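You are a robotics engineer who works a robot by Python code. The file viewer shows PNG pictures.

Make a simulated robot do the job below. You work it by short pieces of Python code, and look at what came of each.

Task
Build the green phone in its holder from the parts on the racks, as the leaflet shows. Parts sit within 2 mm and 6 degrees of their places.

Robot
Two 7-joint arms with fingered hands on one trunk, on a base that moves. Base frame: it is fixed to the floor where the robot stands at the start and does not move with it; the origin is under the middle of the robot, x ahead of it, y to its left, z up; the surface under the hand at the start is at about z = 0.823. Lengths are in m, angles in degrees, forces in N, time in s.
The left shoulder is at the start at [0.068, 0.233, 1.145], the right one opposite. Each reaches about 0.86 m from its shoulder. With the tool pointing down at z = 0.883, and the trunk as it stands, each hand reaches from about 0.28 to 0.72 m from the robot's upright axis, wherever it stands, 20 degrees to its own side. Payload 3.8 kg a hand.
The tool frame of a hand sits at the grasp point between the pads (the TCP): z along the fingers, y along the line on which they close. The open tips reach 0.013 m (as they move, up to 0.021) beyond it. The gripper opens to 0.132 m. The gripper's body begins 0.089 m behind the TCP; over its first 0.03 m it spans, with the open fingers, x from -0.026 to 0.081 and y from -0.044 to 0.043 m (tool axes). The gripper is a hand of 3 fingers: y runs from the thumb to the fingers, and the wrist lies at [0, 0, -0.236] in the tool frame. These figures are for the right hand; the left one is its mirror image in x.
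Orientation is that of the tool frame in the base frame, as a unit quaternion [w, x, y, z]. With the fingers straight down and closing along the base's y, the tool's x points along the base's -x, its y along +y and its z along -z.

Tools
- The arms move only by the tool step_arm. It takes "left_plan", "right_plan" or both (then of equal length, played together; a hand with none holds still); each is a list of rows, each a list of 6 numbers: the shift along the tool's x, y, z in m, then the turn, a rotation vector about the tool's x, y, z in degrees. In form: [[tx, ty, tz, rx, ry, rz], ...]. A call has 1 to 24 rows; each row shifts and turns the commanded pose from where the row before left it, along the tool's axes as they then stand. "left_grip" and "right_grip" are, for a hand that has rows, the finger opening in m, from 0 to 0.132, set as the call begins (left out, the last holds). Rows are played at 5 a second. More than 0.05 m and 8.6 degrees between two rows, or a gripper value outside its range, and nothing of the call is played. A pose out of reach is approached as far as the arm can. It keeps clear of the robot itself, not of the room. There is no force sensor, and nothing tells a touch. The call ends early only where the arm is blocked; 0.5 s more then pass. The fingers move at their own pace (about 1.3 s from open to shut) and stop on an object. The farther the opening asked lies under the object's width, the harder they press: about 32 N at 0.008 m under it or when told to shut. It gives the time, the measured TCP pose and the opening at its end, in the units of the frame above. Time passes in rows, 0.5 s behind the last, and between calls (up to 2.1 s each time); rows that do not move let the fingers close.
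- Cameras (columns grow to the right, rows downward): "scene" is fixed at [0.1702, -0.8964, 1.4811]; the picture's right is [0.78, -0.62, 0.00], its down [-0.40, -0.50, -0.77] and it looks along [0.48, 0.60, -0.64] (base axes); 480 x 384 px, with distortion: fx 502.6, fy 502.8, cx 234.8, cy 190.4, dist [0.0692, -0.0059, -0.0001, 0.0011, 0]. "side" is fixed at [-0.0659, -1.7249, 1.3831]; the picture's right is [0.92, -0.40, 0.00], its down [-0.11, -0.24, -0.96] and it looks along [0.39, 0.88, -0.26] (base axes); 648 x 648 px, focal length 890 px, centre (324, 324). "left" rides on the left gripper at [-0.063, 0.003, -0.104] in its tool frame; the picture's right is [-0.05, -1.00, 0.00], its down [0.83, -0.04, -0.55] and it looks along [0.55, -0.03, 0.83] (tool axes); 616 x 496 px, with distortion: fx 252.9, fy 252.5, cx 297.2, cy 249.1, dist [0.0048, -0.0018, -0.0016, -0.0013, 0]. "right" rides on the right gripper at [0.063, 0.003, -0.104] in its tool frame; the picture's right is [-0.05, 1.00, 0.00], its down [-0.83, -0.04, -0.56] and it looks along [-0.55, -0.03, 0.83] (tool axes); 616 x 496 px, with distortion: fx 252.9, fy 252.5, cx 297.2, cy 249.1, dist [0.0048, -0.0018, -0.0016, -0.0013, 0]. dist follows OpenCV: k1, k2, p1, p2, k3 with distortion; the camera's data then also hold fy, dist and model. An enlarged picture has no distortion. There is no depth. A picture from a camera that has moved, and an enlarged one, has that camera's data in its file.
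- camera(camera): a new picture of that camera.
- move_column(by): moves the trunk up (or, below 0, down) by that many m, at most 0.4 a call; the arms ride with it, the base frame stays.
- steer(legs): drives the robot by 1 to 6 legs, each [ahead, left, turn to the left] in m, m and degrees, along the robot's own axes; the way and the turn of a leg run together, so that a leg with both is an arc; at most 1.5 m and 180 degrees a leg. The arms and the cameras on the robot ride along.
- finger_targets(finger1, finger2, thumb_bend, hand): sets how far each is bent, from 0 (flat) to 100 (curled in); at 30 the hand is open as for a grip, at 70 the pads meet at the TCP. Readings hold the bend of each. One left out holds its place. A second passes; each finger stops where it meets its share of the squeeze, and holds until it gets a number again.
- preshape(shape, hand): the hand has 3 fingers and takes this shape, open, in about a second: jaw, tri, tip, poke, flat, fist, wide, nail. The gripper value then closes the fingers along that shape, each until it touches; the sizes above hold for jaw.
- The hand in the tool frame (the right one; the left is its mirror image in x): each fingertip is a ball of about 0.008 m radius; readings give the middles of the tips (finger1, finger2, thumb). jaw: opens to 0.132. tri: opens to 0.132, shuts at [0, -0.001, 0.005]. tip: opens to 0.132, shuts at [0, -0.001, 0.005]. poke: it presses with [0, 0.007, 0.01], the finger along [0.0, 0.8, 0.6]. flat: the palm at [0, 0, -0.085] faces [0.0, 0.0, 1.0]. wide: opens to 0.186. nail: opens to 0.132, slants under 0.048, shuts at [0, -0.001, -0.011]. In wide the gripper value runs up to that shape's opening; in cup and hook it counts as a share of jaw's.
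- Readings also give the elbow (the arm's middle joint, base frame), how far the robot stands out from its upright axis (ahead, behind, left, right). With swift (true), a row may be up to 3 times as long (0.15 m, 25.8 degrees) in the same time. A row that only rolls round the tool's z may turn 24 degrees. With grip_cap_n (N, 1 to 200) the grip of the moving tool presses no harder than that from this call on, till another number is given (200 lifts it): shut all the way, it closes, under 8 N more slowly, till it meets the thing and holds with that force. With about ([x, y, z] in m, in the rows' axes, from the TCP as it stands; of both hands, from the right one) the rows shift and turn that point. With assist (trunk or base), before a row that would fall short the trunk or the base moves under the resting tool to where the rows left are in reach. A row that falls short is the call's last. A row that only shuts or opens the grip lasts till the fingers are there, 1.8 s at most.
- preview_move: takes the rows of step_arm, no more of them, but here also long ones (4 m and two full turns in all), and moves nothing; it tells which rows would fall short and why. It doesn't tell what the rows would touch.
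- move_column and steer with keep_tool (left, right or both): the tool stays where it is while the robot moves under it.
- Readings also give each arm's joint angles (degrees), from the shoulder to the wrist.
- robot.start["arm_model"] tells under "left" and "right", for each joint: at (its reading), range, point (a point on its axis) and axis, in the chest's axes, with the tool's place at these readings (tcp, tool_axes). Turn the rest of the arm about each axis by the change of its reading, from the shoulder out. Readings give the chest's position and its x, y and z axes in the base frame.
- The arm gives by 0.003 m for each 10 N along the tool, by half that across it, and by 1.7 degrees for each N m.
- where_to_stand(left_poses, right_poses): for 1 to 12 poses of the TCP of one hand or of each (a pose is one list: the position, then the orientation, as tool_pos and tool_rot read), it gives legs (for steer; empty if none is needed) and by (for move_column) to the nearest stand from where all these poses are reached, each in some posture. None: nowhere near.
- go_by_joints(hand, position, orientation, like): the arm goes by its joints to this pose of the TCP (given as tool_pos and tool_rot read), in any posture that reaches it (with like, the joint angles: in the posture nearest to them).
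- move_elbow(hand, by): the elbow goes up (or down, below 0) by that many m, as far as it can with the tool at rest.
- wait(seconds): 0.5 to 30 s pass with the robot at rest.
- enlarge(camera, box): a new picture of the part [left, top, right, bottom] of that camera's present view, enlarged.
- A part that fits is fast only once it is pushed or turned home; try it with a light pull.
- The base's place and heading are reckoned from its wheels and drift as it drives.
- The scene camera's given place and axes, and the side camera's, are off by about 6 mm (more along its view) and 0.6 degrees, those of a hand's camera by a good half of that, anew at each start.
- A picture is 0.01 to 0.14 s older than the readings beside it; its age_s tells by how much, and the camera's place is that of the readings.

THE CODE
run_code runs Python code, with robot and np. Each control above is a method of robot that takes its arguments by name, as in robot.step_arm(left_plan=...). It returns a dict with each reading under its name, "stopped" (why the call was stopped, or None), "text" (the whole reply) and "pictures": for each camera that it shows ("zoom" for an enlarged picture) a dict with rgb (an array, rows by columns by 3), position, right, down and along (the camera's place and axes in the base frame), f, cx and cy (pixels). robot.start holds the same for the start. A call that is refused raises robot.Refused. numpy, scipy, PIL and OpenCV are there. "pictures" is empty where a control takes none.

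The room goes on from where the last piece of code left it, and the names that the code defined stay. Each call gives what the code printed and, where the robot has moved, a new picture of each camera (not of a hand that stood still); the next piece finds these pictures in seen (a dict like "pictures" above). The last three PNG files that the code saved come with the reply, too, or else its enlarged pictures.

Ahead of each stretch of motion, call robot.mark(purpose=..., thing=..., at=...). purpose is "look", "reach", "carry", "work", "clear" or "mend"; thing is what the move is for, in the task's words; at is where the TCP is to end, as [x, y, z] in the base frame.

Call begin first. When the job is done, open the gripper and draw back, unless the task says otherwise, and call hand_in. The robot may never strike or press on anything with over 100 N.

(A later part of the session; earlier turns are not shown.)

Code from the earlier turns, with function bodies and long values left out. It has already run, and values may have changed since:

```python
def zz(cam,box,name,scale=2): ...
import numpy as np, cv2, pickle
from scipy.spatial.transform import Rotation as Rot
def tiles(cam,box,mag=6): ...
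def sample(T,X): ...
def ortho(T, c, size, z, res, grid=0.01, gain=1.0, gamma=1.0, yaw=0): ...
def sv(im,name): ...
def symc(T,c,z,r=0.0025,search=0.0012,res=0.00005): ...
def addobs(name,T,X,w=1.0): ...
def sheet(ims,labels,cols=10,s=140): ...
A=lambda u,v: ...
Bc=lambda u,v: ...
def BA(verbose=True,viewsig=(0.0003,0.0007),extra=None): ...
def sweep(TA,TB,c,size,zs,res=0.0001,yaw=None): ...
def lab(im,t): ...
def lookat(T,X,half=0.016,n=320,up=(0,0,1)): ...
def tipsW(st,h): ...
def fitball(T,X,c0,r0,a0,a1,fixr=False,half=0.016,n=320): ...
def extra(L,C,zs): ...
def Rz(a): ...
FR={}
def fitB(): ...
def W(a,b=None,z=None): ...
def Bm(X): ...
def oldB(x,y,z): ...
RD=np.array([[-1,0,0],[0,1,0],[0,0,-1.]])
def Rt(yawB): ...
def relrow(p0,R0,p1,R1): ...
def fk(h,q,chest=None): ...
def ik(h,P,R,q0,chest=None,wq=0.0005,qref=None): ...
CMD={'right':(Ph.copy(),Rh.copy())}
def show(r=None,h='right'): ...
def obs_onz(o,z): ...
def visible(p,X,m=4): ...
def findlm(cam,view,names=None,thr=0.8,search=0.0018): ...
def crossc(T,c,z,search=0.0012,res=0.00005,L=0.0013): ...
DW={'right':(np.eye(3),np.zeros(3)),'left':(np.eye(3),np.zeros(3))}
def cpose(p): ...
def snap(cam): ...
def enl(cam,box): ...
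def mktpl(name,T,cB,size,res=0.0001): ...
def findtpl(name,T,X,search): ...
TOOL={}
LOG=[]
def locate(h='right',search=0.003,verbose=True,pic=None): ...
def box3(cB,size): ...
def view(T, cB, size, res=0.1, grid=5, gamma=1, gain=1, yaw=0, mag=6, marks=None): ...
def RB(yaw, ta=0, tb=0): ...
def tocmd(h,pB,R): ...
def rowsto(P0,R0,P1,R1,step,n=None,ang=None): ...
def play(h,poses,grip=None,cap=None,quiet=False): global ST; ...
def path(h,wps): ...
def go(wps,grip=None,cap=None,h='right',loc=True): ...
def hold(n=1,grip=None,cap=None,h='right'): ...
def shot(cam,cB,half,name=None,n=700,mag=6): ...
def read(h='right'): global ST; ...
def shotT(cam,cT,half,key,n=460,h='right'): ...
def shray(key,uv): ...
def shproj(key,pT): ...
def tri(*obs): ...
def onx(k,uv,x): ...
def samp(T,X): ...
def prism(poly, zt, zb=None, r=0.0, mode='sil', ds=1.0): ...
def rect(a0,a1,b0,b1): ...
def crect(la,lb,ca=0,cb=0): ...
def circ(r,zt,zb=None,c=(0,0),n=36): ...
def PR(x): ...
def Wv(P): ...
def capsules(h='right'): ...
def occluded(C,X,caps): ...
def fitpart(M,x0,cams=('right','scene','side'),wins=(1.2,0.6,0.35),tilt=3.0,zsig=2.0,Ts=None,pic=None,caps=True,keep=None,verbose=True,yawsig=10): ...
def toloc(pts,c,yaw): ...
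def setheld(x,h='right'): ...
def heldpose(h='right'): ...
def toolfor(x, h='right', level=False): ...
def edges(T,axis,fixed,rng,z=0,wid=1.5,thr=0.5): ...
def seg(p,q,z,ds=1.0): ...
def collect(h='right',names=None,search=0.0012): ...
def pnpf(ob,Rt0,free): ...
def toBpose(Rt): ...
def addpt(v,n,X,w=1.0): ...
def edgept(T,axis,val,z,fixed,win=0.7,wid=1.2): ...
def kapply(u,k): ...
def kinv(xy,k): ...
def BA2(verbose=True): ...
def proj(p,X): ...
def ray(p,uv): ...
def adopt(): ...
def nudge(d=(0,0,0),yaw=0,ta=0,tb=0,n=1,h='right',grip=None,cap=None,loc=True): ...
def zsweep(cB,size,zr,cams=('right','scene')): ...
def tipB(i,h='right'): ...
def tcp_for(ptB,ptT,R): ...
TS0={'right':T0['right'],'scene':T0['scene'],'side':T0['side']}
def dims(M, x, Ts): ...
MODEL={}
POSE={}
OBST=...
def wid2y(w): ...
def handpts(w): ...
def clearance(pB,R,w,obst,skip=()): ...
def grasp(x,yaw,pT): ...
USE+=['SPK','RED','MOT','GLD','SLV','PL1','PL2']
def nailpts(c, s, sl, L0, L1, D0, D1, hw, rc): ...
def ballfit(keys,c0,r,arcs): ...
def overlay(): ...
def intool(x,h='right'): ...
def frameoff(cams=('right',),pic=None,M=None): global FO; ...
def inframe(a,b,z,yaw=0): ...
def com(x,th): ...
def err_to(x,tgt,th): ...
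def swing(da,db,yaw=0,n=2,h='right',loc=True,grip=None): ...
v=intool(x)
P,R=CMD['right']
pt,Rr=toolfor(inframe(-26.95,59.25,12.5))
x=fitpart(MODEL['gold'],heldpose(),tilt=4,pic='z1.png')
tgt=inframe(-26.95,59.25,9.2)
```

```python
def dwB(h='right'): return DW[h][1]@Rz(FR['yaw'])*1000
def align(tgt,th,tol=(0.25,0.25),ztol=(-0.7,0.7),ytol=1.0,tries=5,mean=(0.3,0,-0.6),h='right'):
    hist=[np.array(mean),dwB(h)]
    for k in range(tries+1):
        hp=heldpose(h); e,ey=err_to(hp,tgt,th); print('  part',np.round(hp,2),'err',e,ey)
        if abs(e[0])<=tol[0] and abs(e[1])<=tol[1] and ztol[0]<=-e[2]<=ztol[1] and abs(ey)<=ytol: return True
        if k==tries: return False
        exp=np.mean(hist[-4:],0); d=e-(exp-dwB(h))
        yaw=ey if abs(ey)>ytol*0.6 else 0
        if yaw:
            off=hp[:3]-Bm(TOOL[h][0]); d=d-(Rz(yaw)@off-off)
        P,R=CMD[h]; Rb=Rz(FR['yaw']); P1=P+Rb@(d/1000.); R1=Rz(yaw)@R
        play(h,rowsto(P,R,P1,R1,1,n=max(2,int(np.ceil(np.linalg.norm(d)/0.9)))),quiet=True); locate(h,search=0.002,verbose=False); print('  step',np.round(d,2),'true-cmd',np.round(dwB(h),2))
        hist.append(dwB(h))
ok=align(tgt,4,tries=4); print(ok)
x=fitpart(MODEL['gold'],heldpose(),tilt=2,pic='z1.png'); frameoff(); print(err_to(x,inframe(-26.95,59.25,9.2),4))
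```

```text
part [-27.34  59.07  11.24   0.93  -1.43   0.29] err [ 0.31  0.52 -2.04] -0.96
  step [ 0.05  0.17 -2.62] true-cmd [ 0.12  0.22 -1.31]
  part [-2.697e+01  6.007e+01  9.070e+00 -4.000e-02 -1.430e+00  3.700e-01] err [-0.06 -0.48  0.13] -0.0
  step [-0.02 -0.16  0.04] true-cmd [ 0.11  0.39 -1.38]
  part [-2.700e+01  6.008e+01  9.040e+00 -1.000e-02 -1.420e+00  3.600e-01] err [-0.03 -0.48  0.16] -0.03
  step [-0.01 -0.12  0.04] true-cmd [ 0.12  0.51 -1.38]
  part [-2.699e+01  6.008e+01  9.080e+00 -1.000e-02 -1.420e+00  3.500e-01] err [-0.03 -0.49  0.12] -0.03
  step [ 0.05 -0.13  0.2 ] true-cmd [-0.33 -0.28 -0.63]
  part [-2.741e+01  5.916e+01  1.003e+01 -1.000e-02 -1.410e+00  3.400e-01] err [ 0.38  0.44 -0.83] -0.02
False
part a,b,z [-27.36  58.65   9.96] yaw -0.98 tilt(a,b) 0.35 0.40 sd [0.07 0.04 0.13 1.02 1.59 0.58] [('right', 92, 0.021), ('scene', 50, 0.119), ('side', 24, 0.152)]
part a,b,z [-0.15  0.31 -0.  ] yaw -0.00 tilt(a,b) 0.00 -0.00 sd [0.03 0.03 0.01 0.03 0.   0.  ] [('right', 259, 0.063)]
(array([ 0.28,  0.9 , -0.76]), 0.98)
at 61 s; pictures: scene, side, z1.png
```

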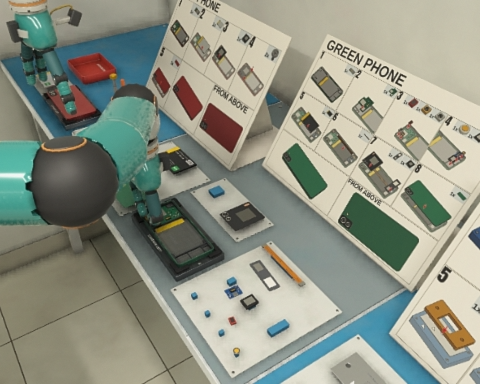

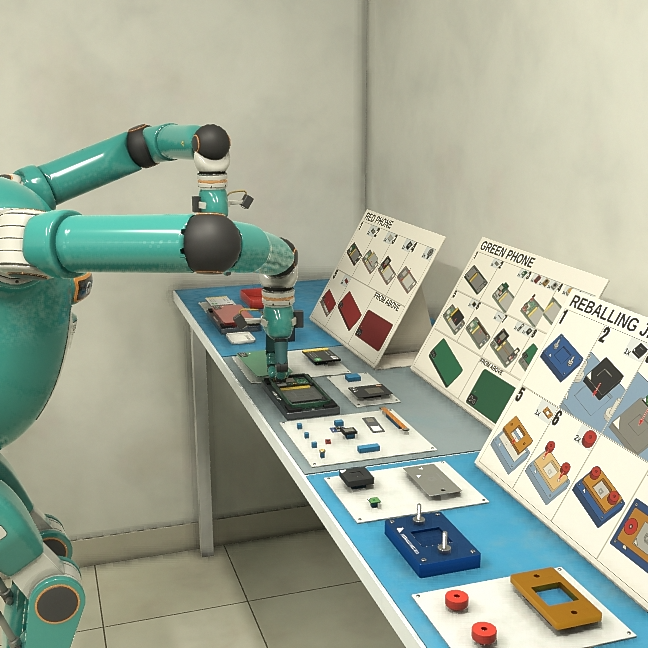

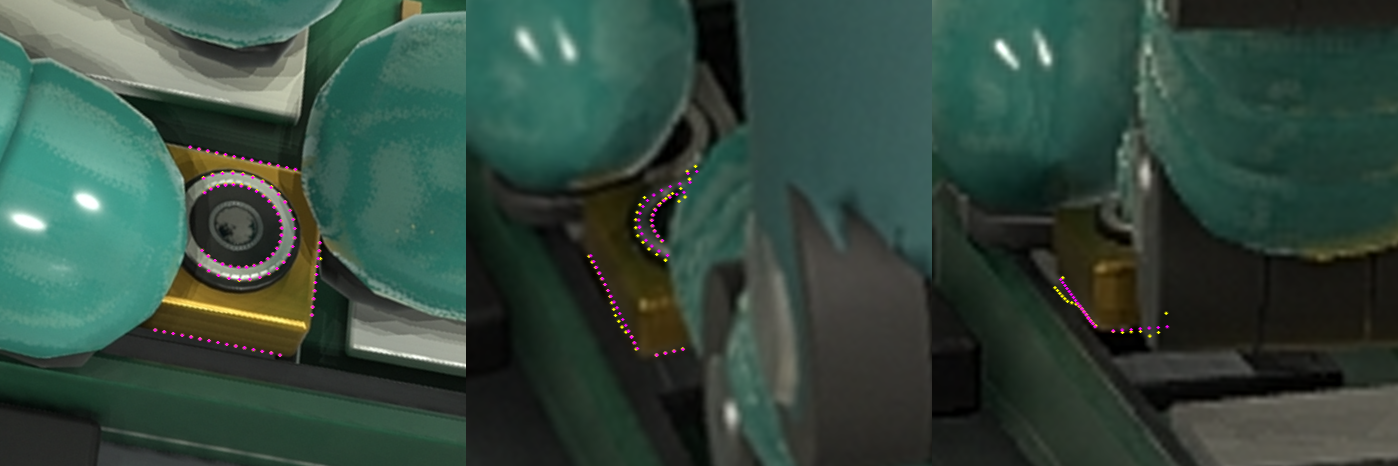

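```python
C_=np.array([Bm(l[1]) for l in LOG]); T_=np.array([Bm(l[3]) for l in LOG])
for i,l in enumerate(LOG):
    e=Rot.from_matrix(l[4]@l[2].T).as_rotvec(degrees=True)@Rz(FR['yaw']); cy=Rot.from_matrix(Rz(FR['yaw']).T@l[2]@RD.T).as_euler('zyx',degrees=True)
    print(i,np.round(C_[i],2),np.round(T_[i]-C_[i],2),'cmd rot',np.round(cy,2),'err a,b,z',np.round(e,2))
pairs=[(i-1,i) for i in range(1,len(LOG)) if 0.05<np.linalg.norm(C_[i]-C_[i-1])<30]
best=[]
I0,I1=np.array(pairs).T; dT=T_[I1]-T_[I0]
for s in(0.8,0.9,1.0,1.1):
  for th in np.arange(-45,45,0.1):
    tot=0;ph_=[]
    for k in range(2):
        e=np.array([np.cos(np.radians(th+90*k)),np.sin(np.radians(th+90*k))]); u=C_[:,:2]@e/s; ph=np.arange(0,1,0.02)[:,None]
        Q=np.round(u+ph)*s; c=np.minimum((Q[:,I1]-Q[:,I0]-dT[:,:2]@e)**2,0.3).mean(1); tot+=c.min(); ph_.append(ph[c.argmin(),0])
    best.append((tot,s,th,ph_))
best.sort(key=lambda b:b[0]); print(best[:8]); print('no grid',np.minimum((C_[I1]-C_[I0]-dT)**2,0.3).mean(0))
for s in(0.8,0.9,1.0,1.1):
    ph=np.arange(0,1,0.02)[:,None]; Q=np.round(C_[:,2]/s+ph)*s; c=np.minimum((Q[:,I1]-Q[:,I0]-dT[:,2])**2,0.3).mean(1); print(s,c.min(),ph[c.argmin(),0])
sv(np.zeros((8,8,3),np.uint8),'z1.png')
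```

```text
0 [115.23  59.92 134.76] [ 1.26 -0.32 -0.32] cmd rot [-2.41  0.   -0.  ] err a,b,z [ 0.12  0.08 -0.12]
1 [138.94  70.62  28.32] [ 1.83 -0.12  0.35] cmd rot [-2.21 -0.08 -0.12] err a,b,z [-0.04  0.07  0.19]
2 [138.94  70.62  28.32] [ 1.84 -0.15  0.36] cmd rot [-2.21 -0.08 -0.12] err a,b,z [-0.03  0.09  0.19]
3 [138.36  70.45   9.64] [ 1.66 -0.98 -0.74] cmd rot [-2.52 -0.09  0.03] err a,b,z [-0.15  0.09 -0.01]
4 [138.54  71.18  -6.96] [ 1.05 -0.16  0.34] cmd rot [-2.32 -0.09  0.15] err a,b,z [-0.23  0.11 -0.19]
5 [138.54  71.18  -6.96] [ 1.09 -0.14  0.28] cmd rot [-2.32 -0.09  0.15] err a,b,z [-0.23  0.2  -0.17]
6 [139.11  70.34  -8.28] [1.47 0.37 0.01] cmd rot [-2.16 -0.2   0.23] err a,b,z [0.12 0.14 0.16]
7 [139.15  70.04  -9.78] [ 0.92 -0.13  0.01] cmd rot [-2.16 -0.2   0.23] err a,b,z [0.12 0.03 0.15]
8 [139.15  70.04  -9.78] [ 0.89 -0.13  0.04] cmd rot [-2.16 -0.2   0.23] err a,b,z [ 0.1  -0.    0.16]
9 [-1.06 57.1   8.76] [ 1.08 -0.91 -0.62] cmd rot [-0.13  0.   -0.1 ] err a,b,z [0.22 0.26 0.16]
10 [-1.15 57.51  3.83] [ 0.82 -0.6  -0.45] cmd rot [ 0.04 -0.27  1.54] err a,b,z [-0.03  0.26 -0.01]
11 [-1.15 57.51  3.83] [ 0.89 -0.54 -0.71] cmd rot [ 0.04 -0.27  1.54] err a,b,z [0.01 0.2  0.05]
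12 [-1.15 57.01  3.23] [ 0.92 -0.14 -0.44] cmd rot [ 0.39 -0.26  1.54] err a,b,z [0.   0.2  0.13]
13 [-1.2  56.61  3.03] [ 1.06  0.26 -0.26] cmd rot [ 0.39 -0.26  1.54] err a,b,z [0.01 0.2  0.2 ]
14 [-1.45 56.16  3.03] [ 0.79 -0.11 -0.27] cmd rot [ 0.29 -0.26  1.54] err a,b,z [-0.01  0.2   0.3 ]
15 [-1.2  56.66  3.03] [ 0.95  0.1  -0.44] cmd rot [ 0.29 -0.26  1.54] err a,b,z [-0.    0.22  0.3 ]
16 [-1.2  56.66  3.03] [ 1.03  0.23 -0.17] cmd rot [ 0.29 -0.26  1.54] err a,b,z [0.02 0.2  0.31]
17 [-1.53 59.77  4.17] [ 0.34  0.23 -0.85] cmd rot [-0.31 -0.2  -0.02] err a,b,z [ 0.32 -0.02  0.06]
18 [-0.53 59.77  9.17] [ 0.02  0.62 -0.25] cmd rot [-0.31 -0.2  -0.02] err a,b,z [0.28 0.02 0.06]
19 [-2.000e-02  5.238e+01 -2.750e+00] [ 0.44  0.17 -0.01] cmd rot [-0.06 -0.02 -0.28] err a,b,z [ 0.29  0.06 -0.18]
20 [ -0.44 116.54  35.41] [ 0.97  0.43 -0.62] cmd rot [ 0.19 -0.04  8.71] err a,b,z [-0.15 -0.03  0.07]
21 [ -0.44 116.54  19.81] [1.7  2.22 0.93] cmd rot [ 0.19 -0.04  8.71] err a,b,z [-2.09 -0.04 -0.06]
22 [ 101.58 -242.11   -3.05] [ 0.97  0.43 -0.62] cmd rot [3.644e+01 3.000e-02 1.500e-01] err a,b,z [-0.15 -0.03  0.07]
23 [ 101.58 -242.11   -3.05] [ 0.33 -0.81  0.19] cmd rot [3.644e+01 3.000e-02 1.500e-01] err a,b,z [-0.11  0.09 -0.12]
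24 [ 102.69 -241.66  -14.66] [-0.29 -0.39 -0.44] cmd rot [32.37 -0.09  0.11] err a,b,z [0.05 0.3  0.09]
25 [ 102.69 -241.66  -14.66] [-0.21 -0.38 -0.35] cmd rot [32.37 -0.09  0.11] err a,b,z [0.05 0.36 0.11]
26 [ 102.69 -241.66   10.34] [-0.18 -0.61 -0.5 ] cmd rot [32.37 -0.09  0.11] err a,b,z [-0.01  0.29  0.14]
27 [-19.15  72.19  10.68] [ 0.48  0.11 -1.08] cmd rot [-4.1  -0.29  0.01] err a,b,z [-0.03  0.26 -0.  ]
28 [-20.01  72.65   6.66] [ 0.66  0.13 -0.1 ] cmd rot [-4.1  -0.29  0.01] err a,b,z [-0.04  0.26 -0.  ]
29 [-20.16  72.65   5.36] [0.3  0.53 0.25] cmd rot [-3.8  -0.29  0.02] err a,b,z [-0.05  0.23  0.24]
30 [-19.86  72.35   4.66] [ 0.24 -0.49 -0.11] cmd rot [-3.8  -0.29  0.02] err a,b,z [-0.03  0.28  0.2 ]
31 [-19.76  73.31   4.66] [-0.35 -0.32 -0.86] cmd rot [-3.8  -0.31  0.25] err a,b,z [0.12 0.02 0.18]
32 [-19.76  73.31   4.66] [-0.27  0.21 -1.13] cmd rot [-3.8  -0.31  0.25] err a,b,z [0.16 0.01 0.22]
33 [ -34.34 -180.87   -2.45] [ 0.71 -0.24 -0.98] cmd rot [-5.03  0.   -0.  ] err a,b,z [-0.12  0.25 -0.09]
34 [ -34.64 -180.67   -4.75] [-0.21 -0.89 -1.34] cmd rot [-5.03  0.   -0.  ] err a,b,z [-0.14  0.28 -0.1 ]
35 [ -34.64 -180.67   -4.75] [ 0.18 -0.75 -1.35] cmd rot [-5.03  0.   -0.  ] err a,b,z [-0.11  0.27 -0.08]
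36 [ -34.64 -180.67   20.25] [-0.98 -0.22 -0.52] cmd rot [-5.03  0.   -0.  ] err a,b,z [-0.13  0.23 -0.05]
37 [-21.83  58.14   7.89] [-0.18 -0.52 -1.75] cmd rot [-8.12  0.   -0.  ] err a,b,z [-0.    0.17 -0.06]
38 [-21.79  58.31   5.28] [ 0.12  0.22 -1.31] cmd rot [-9.08  0.   -0.  ] err a,b,z [-0.    0.22 -0.07]
39 [-21.81  58.15   5.31] [ 0.11  0.39 -1.38] cmd rot [-9.08  0.   -0.  ] err a,b,z [-0.    0.22 -0.04]
40 [-21.81  58.03   5.36] [ 0.12  0.51 -1.38] cmd rot [-9.08  0.   -0.  ] err a,b,z [-0.    0.21 -0.04]
41 [-21.77  57.9    5.55] [-0.33 -0.28 -0.63] cmd rot [-9.08  0.   -0.  ] err a,b,z [ 0.01  0.19 -0.04]
[(np.float64(0.15103329085956835), 0.9, np.float64(-38.0999999999999), [np.float64(0.84), np.float64(0.8200000000000001)]), (np.float64(0.15806926724849532), 0.9, np.float64(-29.899999999999785), [np.float64(0.72), np.float64(0.7000000000000001)]), (np.float64(0.15922114538015608), 0.9, np.float64(-36.09999999999987), [np.float64(0.9400000000000001), np.float64(0.5)]), (np.float64(0.15999826262898623), 0.9, np.float64(-29.59999999999978), [np.float64(0.56), np.float64(0.48)]), (np.float64(0.16112145442303694), 1.0, np.float64(-34.39999999999985), [np.float64(0.14), np.float64(0.96)]), (np.float64(0.16394341880452212), 1.0, np.float64(-25.99999999999973), [np.float64(0.1), np.float64(0.3)]), (np.float64(0.16402392843236385), 0.9, np.float64(-39.099999999999916), [np.float64(0.58), np.float64(0.54)]), (np.float64(0.16458511397123854), 0.9, np.float64(-27.699999999999754), [np.float64(0.78), np.float64(0.46)])]
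no grid [0.14045382 0.17232593 0.15595548]
0.8 0.12244547631332592 0.2
0.9 0.14613673901905214 0.64
1.0 0.15038274162806317 0.56
1.1 0.1607213853080399 0.76
at 61 s; pictures: z1.png
```

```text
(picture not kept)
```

```python
def align(tgt,th,tol=(0.3,0.3),ztol=(-0.5,0.9),ytol=1.2,tries=5,mean=(0.1,-0.1,-0.9),h='right',M=None,fitkw={},hist=None):
    hist=hist or [np.array(mean),dwB(h)]
    for k in range(tries+1):
        hp=heldpose(h)
        if M is not None and k>0:
            xx=fitpart(M,hp,verbose=False,**fitkw)
            if np.linalg.norm(xx[:2]-hp[:2])>0.2: print('  shifted in hand',np.round(xx-hp,2)); setheld(xx,h); hp=xx
        e,ey=err_to(hp,tgt,th); print('  part',np.round(hp,2).tolist(),'err',e,ey)
        if abs(e[0])<=tol[0] and abs(e[1])<=tol[1] and ztol[0]<=-e[2]<=ztol[1] and abs(ey)<=ytol: return True
        if k==tries: return False
        d=e-(np.mean(hist[-6:],0)-dwB(h))
        yaw=ey if abs(ey)>ytol*0.6 else 0
        if yaw:
            off=hp[:3]-Bm(TOOL[h][0]); d=d-(Rz(yaw)@off-off)
        P,R=CMD[h]; Rb=Rz(FR['yaw']); P1=P+Rb@(d/1000.); R1=Rz(yaw)@R
        if np.linalg.norm(d)<0.62: poses=[(P1+[0,0,0.0009],R1),(P1,R1)]
        else: poses=rowsto(P,R,P1,R1,1,n=max(1,int(np.ceil(np.linalg.norm(d)/1.2))))
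        play(h,poses,quiet=True); locate(h,search=0.002,verbose=False); print('  step',np.round(d,2),'true-cmd',np.round(dwB(h),2))
        hist.append(dwB(h))
setheld(x); tgt=inframe(-26.95,59.25,9.7)
ok=align(tgt,4,tries=3,M=MODEL['gold'],fitkw=dict(tilt=1.5,zsig=0.3),hist=[np.array(v) for v in((-0.18,-0.52,-1.75),(0.12,0.22,-1.31),(-0.33,-0.28,-0.63))]); print(ok)
x=fitpart(MODEL['gold'],heldpose(),tilt=2,pic='z1.png'); print(err_to(x,tgt,4))
```

```text
in hand [ 5.38  0.18 -5.02]
  part [-27.36, 58.65, 9.96, -0.98, 0.35, 0.4] err [ 0.28  0.9  -0.26] 0.98
  step [0.09 0.9  0.34] true-cmd [-0.07 -0.31 -0.87]
  part [-27.02, 59.44, 10.06, -0.08, 0.32, 0.44] err [-0.07  0.11 -0.36] 0.08
True
part a,b,z [-27.09  59.44  10.18] yaw 1.10 tilt(a,b) 1.63 0.64 sd [0.06 0.04 0.11 1.11 1.49 0.62] [('right', 93, 0.031), ('scene', 55, 0.054), ('side', 27, 0.107)]
(array([ 0.02,  0.06, -0.48]), -1.1)
at 62 s; pictures: scene, side, z1.png
```

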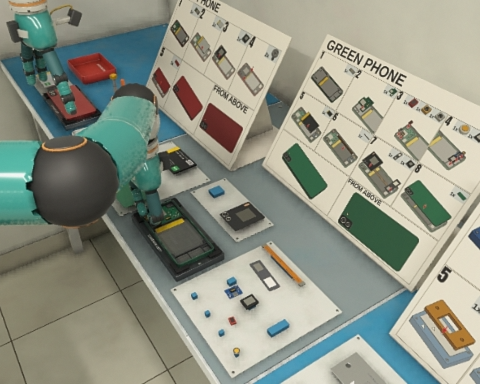

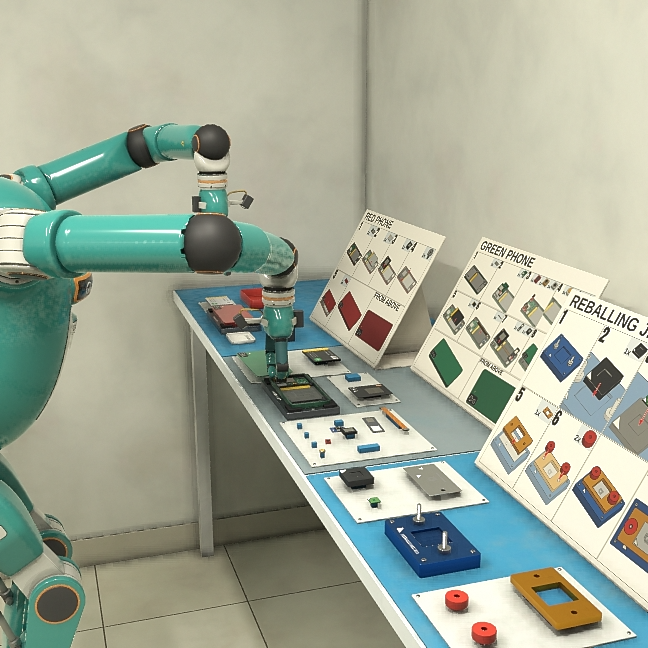

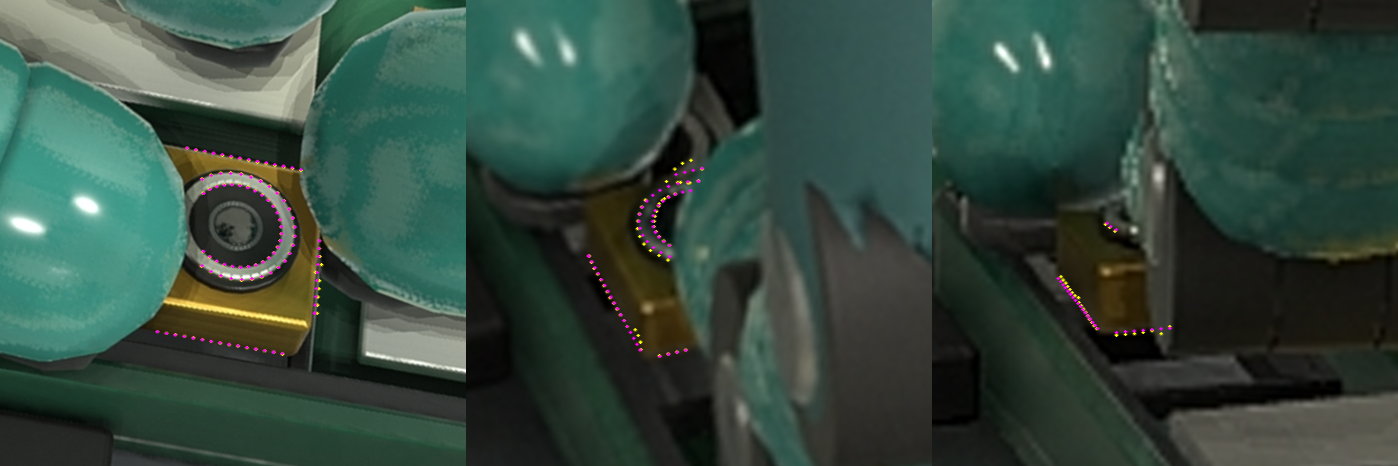

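```python
import inspect
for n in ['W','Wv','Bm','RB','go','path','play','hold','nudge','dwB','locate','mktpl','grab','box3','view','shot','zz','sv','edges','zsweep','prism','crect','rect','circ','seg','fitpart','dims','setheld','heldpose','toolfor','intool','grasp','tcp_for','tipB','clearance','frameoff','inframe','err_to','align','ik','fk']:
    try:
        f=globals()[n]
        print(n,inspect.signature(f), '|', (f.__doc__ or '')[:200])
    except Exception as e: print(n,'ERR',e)
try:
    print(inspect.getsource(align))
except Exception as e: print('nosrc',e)
print(USE)
print({k:np.round(v,2) if not isinstance(v,dict) else '...' for k,v in POSE.items()})
print(list(OBST.keys()))
print(type(CMD), CMD if not isinstance(CMD,dict) else {k:v for k,v in CMD.items()})
print(DW, dwB())
```

```text
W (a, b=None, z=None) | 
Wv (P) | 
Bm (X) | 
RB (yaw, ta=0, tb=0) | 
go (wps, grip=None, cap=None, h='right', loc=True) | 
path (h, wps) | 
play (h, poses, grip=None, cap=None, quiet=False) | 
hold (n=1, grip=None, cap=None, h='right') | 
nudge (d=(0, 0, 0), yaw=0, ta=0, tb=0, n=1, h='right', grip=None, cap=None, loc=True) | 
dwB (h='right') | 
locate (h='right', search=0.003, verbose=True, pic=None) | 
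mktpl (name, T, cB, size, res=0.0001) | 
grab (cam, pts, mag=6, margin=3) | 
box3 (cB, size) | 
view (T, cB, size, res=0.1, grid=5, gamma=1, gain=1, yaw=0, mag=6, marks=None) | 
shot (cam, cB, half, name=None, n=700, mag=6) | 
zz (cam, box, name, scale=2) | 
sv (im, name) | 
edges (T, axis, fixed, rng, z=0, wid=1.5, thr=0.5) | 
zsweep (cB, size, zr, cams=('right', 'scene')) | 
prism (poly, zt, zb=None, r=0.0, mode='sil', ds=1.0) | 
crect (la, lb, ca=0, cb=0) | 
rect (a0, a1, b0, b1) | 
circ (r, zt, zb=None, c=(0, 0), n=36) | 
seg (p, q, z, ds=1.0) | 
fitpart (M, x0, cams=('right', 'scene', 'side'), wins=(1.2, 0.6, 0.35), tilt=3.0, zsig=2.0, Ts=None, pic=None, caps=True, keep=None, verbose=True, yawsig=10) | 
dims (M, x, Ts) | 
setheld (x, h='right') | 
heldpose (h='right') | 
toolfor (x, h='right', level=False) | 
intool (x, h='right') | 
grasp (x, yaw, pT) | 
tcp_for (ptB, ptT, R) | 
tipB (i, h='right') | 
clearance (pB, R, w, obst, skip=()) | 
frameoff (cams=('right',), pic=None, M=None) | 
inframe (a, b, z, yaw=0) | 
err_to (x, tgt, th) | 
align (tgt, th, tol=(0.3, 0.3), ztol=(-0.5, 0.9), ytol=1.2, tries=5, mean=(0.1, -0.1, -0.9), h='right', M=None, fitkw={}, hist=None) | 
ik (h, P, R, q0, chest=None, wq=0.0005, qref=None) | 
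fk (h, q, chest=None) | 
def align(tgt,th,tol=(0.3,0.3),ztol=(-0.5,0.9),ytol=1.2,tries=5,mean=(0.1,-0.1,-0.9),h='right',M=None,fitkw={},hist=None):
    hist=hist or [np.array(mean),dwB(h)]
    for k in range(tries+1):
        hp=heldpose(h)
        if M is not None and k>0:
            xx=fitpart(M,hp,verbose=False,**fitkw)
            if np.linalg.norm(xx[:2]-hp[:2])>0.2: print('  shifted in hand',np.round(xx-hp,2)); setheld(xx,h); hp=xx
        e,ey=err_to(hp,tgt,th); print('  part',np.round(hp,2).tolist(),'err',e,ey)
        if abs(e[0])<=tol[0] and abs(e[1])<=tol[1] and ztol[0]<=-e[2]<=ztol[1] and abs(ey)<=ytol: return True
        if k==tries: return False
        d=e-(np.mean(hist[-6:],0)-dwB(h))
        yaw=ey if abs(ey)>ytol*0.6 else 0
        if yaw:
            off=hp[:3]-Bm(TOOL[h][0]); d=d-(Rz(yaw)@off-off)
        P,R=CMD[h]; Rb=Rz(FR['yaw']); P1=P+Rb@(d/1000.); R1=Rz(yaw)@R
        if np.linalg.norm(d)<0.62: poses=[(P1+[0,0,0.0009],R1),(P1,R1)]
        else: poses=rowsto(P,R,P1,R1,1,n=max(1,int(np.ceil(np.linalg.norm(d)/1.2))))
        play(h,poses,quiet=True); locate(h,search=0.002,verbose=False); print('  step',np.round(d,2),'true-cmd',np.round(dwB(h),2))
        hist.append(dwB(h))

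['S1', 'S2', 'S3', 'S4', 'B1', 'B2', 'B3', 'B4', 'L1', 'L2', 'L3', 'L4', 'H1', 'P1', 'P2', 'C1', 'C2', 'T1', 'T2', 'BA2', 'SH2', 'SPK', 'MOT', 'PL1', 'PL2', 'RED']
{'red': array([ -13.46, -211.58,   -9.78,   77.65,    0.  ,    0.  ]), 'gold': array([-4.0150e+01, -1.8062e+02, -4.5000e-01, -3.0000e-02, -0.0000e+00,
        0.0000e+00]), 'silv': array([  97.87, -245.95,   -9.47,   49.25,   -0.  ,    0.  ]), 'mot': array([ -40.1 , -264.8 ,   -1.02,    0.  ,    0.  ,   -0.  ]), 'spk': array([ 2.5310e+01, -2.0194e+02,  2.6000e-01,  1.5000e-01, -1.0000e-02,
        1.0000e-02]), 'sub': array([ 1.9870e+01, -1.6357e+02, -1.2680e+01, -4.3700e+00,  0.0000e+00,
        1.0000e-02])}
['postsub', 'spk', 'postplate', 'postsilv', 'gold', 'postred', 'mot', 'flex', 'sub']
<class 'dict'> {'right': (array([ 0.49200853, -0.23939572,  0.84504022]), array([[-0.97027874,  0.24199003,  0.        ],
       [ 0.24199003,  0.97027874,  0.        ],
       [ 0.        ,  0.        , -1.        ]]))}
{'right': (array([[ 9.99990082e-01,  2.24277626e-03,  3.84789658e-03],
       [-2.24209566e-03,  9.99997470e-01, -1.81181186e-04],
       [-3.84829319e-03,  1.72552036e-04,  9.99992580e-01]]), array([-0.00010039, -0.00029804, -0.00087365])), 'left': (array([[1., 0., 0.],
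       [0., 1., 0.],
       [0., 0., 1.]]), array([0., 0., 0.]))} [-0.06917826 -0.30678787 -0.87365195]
at 62 s; pictures: none, as the robot has not moved
```

```python
robot.mark(purpose='carry',thing='gold camera',at=[float(v) for v in CMD['right'][0]])
hold(1,grip=0.014)
locate(search=0.002)
tg=inframe(-26.95,59.25,4.1)
x=fitpart(MODEL['gold'][-72:],np.r_[tg,0,0],cams=('right','scene'),pic='z1.png')
shot('scene',(-26,65,3),18,'z2.png')
sv(view('right',(-24,64,3),(36,44),res=0.05),'z3.png')
```

```text
t 62.8 stop None B [-23.    58.86   5.55] cmd [-21.67  58.8    5.89] roterr [0.03 0.23 0.13] w 0.0134 bend [71.0, 71.0, 55.0] tips [[0.012, 0.015, -0.0112], [-0.0111, 0.0148, -0.0114], [0.0006, -0.0172, -0.0114]] q [96.9, 70.8, -83.1, 104.5, -88.4, 75.7, 159.1] chest [0.0235, 0.0002, 1.1285]
true TCP B [-21.7   58.61   5.06] yaw -8.10 tilt(b,a) 0.21 0.00 | true-cmd [-0.02 -0.19 -0.84] | sd [0.04 0.04 0.06] B1:0.4 B3:0.3 B4:0.7 L2:0.6 L3:0.4 P1:0.7 P2:1.3 T1:0.3 T2:0.1 SH2:0.9 PL1:0.9
part a,b,z [-27.05  59.37   5.12] yaw 0.12 tilt(a,b) -0.62 -10.60 sd [0.11 0.06 0.19 6.67 2.05 2.64] [('right', 72, 0.08), ('scene', 34, 0.264)]
at 63 s; pictures: scene, right, side, z1.png, z2.png, z3.png
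```

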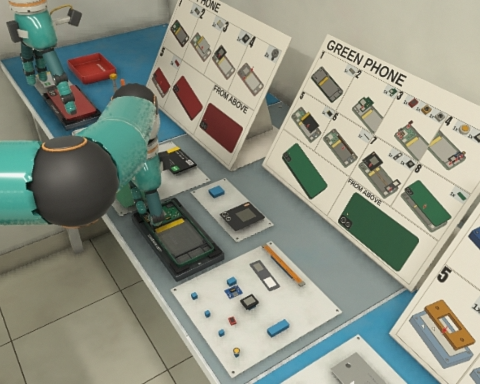

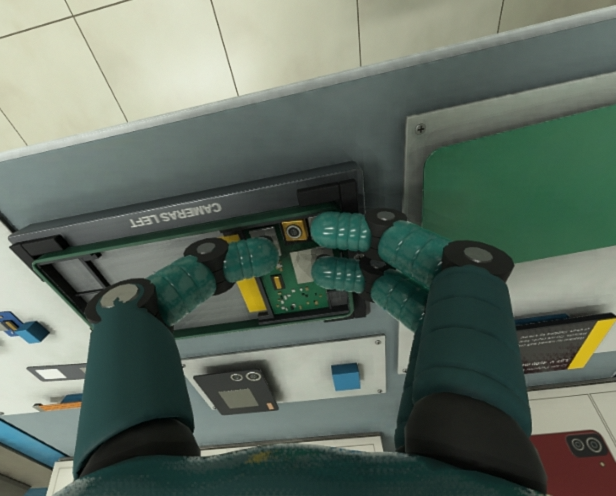

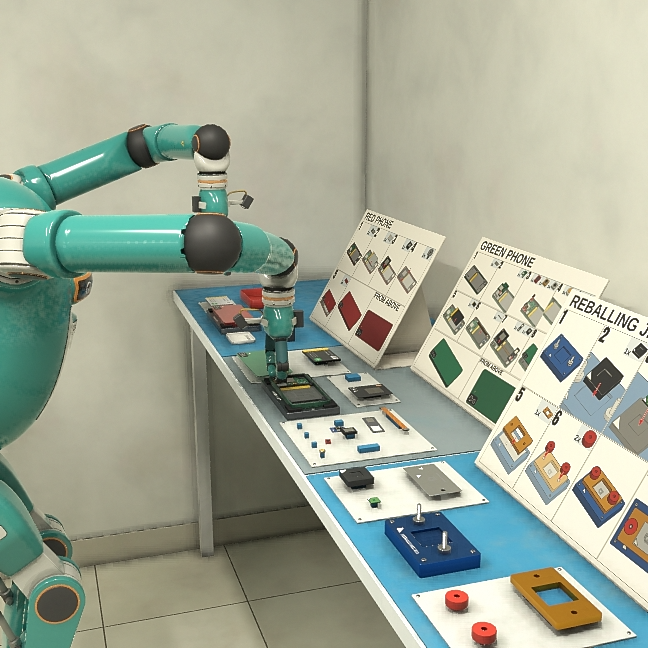

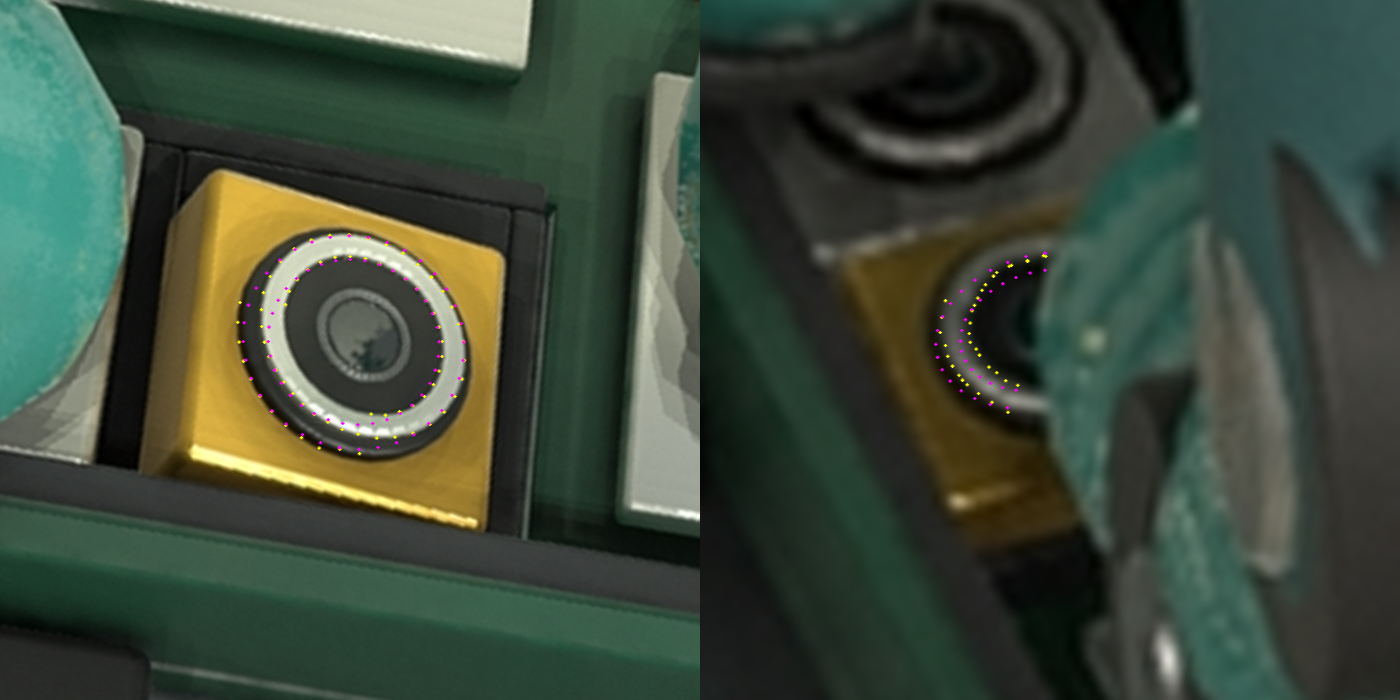

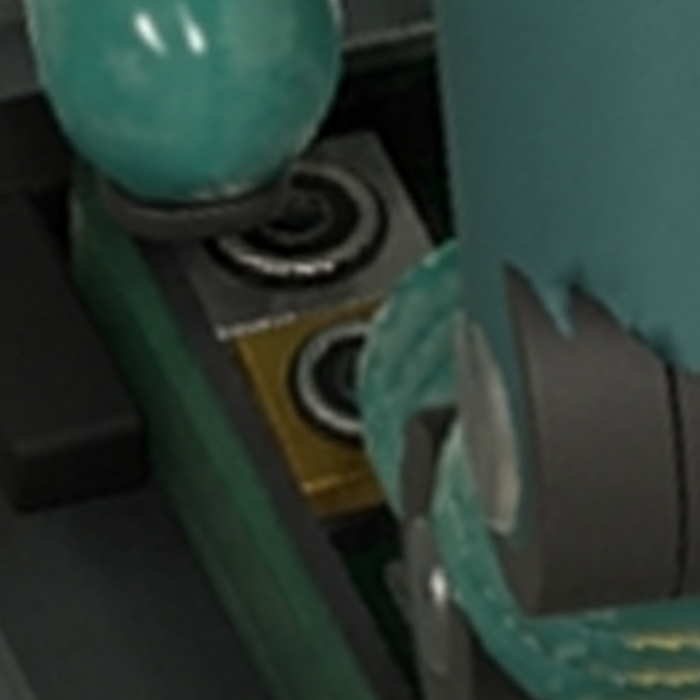

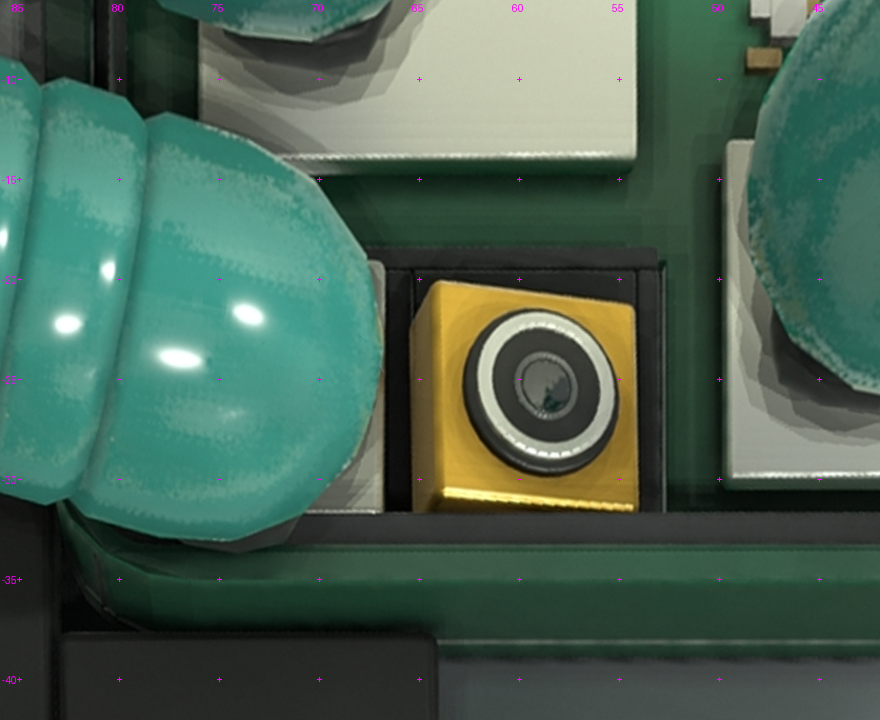

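```python
print(np.round(MODEL['gold'][[0,10,20,30,40,50,60,67,68,100,104,139]],2))
for x0 in ([-27.05,59.0,5.2,0,11,0],[-27.05,59.0,5.2,0,11,-5]):
    x=fitpart(MODEL['gold'],x0,cams=('right','scene'),pic='z1.png',tilt=30,wins=(0.8,0.5,0.3))
shot('side',(-26,62,4),22,'z2.png')
```

```text
[[-4.35 -5.25  0.   -4.    0.   -1.  ]
 [ 1.09 -5.25  0.   -4.    0.   -1.  ]
 [ 5.25 -2.72  0.   -4.    1.   -0.  ]
 [ 5.25  2.72  0.   -4.    1.   -0.  ]
 [ 1.09  5.25  0.   -4.    0.    1.  ]
 [-4.35  5.25  0.   -4.    0.    1.  ]
 [-5.25 -0.54  0.   -4.   -1.   -0.  ]
 [-5.25 -4.35  0.   -4.   -1.   -0.  ]
 [ 3.55  0.    0.9   0.9   1.    0.  ]
 [ 2.72 -2.28  0.9   0.9   0.77 -0.64]
 [ 2.75  0.    0.9   0.9   1.    0.  ]
 [ 2.71 -0.48  0.9   0.9   0.98 -0.17]]
part a,b,z [-27.01  59.33   5.17] yaw 1.15 tilt(a,b) 14.31 1.70 sd [0.07 0.03 0.12 0.62 0.63 0.61] [('right', 138, 0.028), ('scene', 70, 0.207)]
part a,b,z [-27.02  59.33   5.18] yaw 1.08 tilt(a,b) 14.35 1.71 sd [0.07 0.03 0.12 0.6  0.63 0.61] [('right', 138, 0.026), ('scene', 70, 0.225)]
at 63 s; pictures: z1.png, z2.png
```

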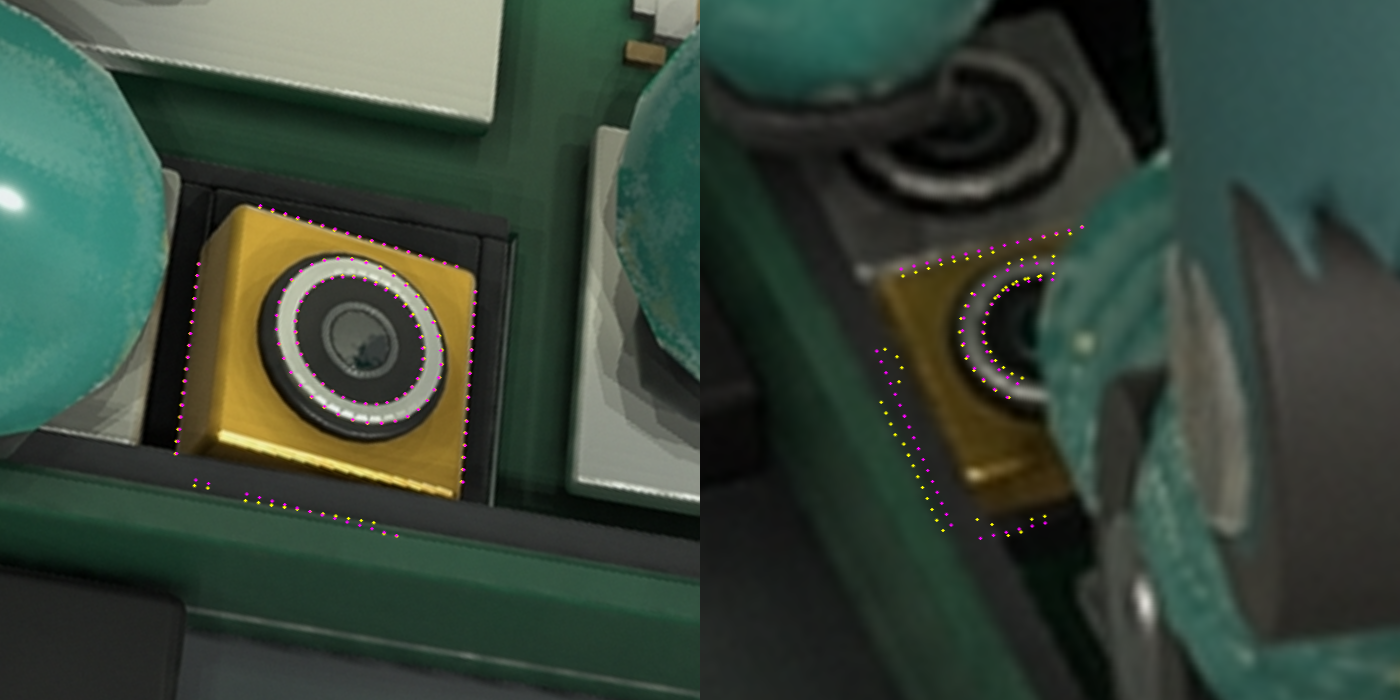

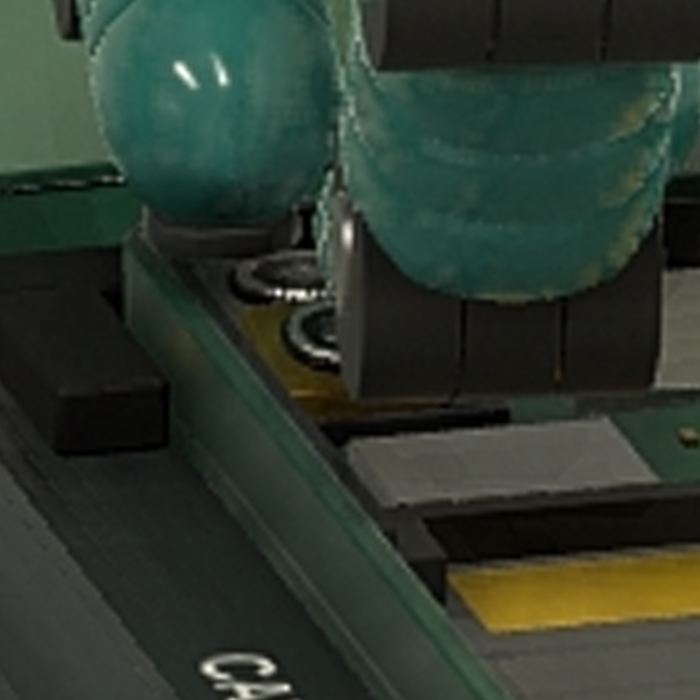

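```python
O2={k:v for k,v in OBST.items() if k!='gold'}
O2['postgold']=(-44,-36.5,-184.5,-177,-4.3)
print(O2)
xr=POSE['red']
for yaw in (-16,-12,-7,-4,0):
  for tb in (0,-4,4,-8,8):
    R=RB(yaw,0,tb); p=tcp_for(xr[:3],(-6.2,-0.3,-4.9),R)
    print(yaw,tb,np.round(p,1),[clearance(p,R,w,O2) for w in (14,11,5)])
print(type(TS0), list(TS0.keys()) if isinstance(TS0,dict) else None)
```

```text
{'postsub': (19.7, 33.5, -151.8, -141.8, -4.3), 'spk': (13.9, 37.2, -212, -192, 0.3), 'postplate': (19.5, 53.5, -268.5, -257, -4.3), 'postsilv': (-44, -36.5, -142.5, -135, -4.3), 'postred': (-44, -36.5, -225.5, -220, -4.3), 'mot': (-45, -35.3, -269.6, -260, -1), 'flex': (115.5, 125.5, -220, -107, -3.7), 'sub': (7, 33, -174, -153, -10.5), 'postgold': (-44, -36.5, -184.5, -177, -4.3)}
-16 0 [ -19.3 -209.6  -14.7] [{'postred': 3.9, 'postgold': 4.5}, {'postred': 4.3, 'postgold': 4.3}, {'postred': 4.0, 'postgold': 4.7}]
-16 -4 [ -19.  -209.6  -15.1] [{'postred': 3.2, 'postgold': 3.7}, {'postred': 3.5, 'postgold': 3.6}, {'postred': 3.0, 'postgold': 3.7}]
-16 4 [ -19.7 -209.6  -14.3] [{'postred': 4.4, 'postgold': 4.9}, {'postred': 4.8, 'postgold': 5.1}, {'postred': 4.8, 'postgold': 5.7}]
-16 -8 [ -18.6 -209.6  -15.5] [{'postred': 2.4, 'postgold': 3.1}, {'postred': 2.8, 'postgold': 2.8}, {'postred': 2.3, 'postgold': 2.8}]
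-16 8 [ -20.  -209.6  -13.8] [{'spk': 5.4, 'postred': 5.4, 'sub': 5.8, 'postgold': 5.7}, {'spk': 5.8, 'postred': 5.7, 'postgold': 5.9}, {'spk': 5.7, 'postred': 5.9}]
-12 0 [ -19.5 -210.   -14.7] [{'postred': 5.2, 'postgold': 3.0}, {'postred': 5.2, 'postgold': 3.4}, {'postred': 5.3, 'postgold': 2.8}]
-12 -4 [ -19.1 -210.   -15.1] [{'postred': 4.5, 'postgold': 2.1}, {'postred': 4.4, 'postgold': 2.5}, {'postred': 4.8, 'postgold': 1.8}]
-12 4 [ -19.8 -210.   -14.3] [{'postred': 5.7, 'postgold': 3.9}, {'postred': 5.7, 'postgold': 4.5}, {'postgold': 3.9}]
-12 -8 [ -18.7 -210.   -15.5] [{'postred': 3.8, 'mot': 5.8, 'postgold': 1.5}, {'postred': 3.7, 'postgold': 1.6}, {'postred': 3.8, 'postgold': 1.0}]
-12 8 [ -20.1 -210.   -13.8] [{'sub': 5.4, 'postgold': 4.8}, {'postgold': 5.3}, {'postgold': 5.1}]
-7 0 [ -19.6 -210.5  -14.7] [{'mot': 5.5, 'postgold': 1.2}, {'postgold': 0.8}, {'postgold': 0.6}]
-7 -4 [ -19.2 -210.5  -15.1] [{'postred': 5.9, 'mot': 5.0, 'postgold': 0.1}, {'postred': 6.0, 'postgold': 0.0}, {'postgold': -0.4}]
-7 4 [ -19.9 -210.5  -14.2] [{'mot': 6.0, 'postgold': 2.7}, {'postgold': 2.4}, {'postgold': 2.2}]
-7 -8 [ -18.8 -210.5  -15.5] [{'postred': 5.5, 'mot': 4.9, 'postgold': -0.6}, {'postred': 5.3, 'postgold': -0.7}, {'postred': 5.4, 'postgold': -0.7}]
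-7 8 [ -20.2 -210.5  -13.8] [{'sub': 5.2, 'postgold': 3.7}, {'sub': 5.9, 'postgold': 4.0}, {'postgold': 3.8}]
-4 0 [ -19.6 -210.9  -14.7] [{'mot': 5.2, 'postgold': 0.6}, {'postgold': 0.4}, {'postgold': 0.4}]
-4 -4 [ -19.3 -210.9  -15.1] [{'mot': 4.5, 'postgold': -0.7}, {'mot': 5.9, 'postgold': -1.1}, {'postgold': -1.3}]
-4 4 [ -20.  -210.9  -14.2] [{'mot': 6.0, 'postgold': 2.2}, {'postgold': 2.1}, {'postgold': 2.1}]
-4 -8 [ -18.9 -210.9  -15.5] [{'mot': 4.0, 'postgold': -1.8}, {'mot': 5.6, 'postgold': -1.9}, {'postgold': -2.0}]
-4 8 [ -20.2 -210.9  -13.8] [{'sub': 5.9, 'postgold': 3.3}, {'postgold': 3.7}, {'postgold': 3.7}]
0 0 [ -19.7 -211.3  -14.7] [{'postgold': 0.4}, {'postgold': 0.4}, {'postgold': 0.4}]
0 -4 [ -19.3 -211.3  -15.1] [{'mot': 5.9, 'postgold': -1.3}, {'postgold': -1.4}, {'postgold': -1.4}]
0 4 [ -20.  -211.3  -14.2] [{'postgold': 1.7}, {'postgold': 2.1}, {'postgold': 2.1}]
0 -8 [ -18.9 -211.3  -15.5] [{'mot': 5.1, 'postgold': -2.8}, {'postgold': -3.2}, {'postgold': -3.2}]
0 8 [ -20.3 -211.3  -13.8] [{'postgold': 2.9}, {'postgold': 3.3}, {'postgold': 3.7}]
<class 'dict'> ['right', 'scene', 'side']
at 63 s; pictures: none, as the robot has not moved
```

```python
xr=POSE['red']; Rr=RB(-10); pg=tcp_for(xr[:3],(-6.2,-0.3,-4.4),Rr); print(pg)
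robot.mark(purpose='reach',thing='red earpiece',at=[float(v) for v in W(pg)])
go([((-21.5,57,18),-8,13),((-21,30,24),-8.3,30),((-19.6,-190,22),-9.8,46),((pg[0],pg[1]+2,8),-10,25),((pg[0],pg[1],-5),-10,13)],grip=0.012,cap=200)
x=fitpart(MODEL['red'],POSE['red'],pic='z1.png',tilt=0.01,zsig=0.3)
sv(view('right',(-18,-210,-9.8),(70,90),res=0.1),'z2.png')
```

```text
[ -19.51341444 -210.21203234  -14.18272136]
t 65.6 stop None B [ -18.6  -210.92   -4.95] cmd [ -19.49 -210.02   -4.16] roterr [0.02 0.09 0.2 ] w 0.0126 bend [72.0, 72.0, 56.0] tips [[0.012, 0.0138, -0.0113], [-0.0119, 0.0145, -0.012], [0.0004, -0.0149, -0.0122]] q [82.8, 93.7, -83.3, 87.6, -78.4, 67.3, 117.2] chest [0.0216, 0.0002, 1.1329]
true TCP B [ -18.69 -211.22   -6.78] yaw -10.07 tilt(b,a) -0.11 0.16 | true-cmd [ 0.8  -1.2  -2.61] | sd [0.04 0.05 0.05] S1:0.6 S2:0.4 S4:0.5 B2:0.8 SH2:0.8 SPK:1.2 PL1:0.3
part a,b,z [ -13.54 -211.53   -9.8 ] yaw 77.59 tilt(a,b) 0.00 0.00 sd [0.09 0.05 0.13 0.51 0.01 0.01] [('right', 116, 0.053), ('scene', 4, 0.137), ('side', 8, 0.137)]
at 66 s; pictures: scene, right, side, z1.png, z2.png
```

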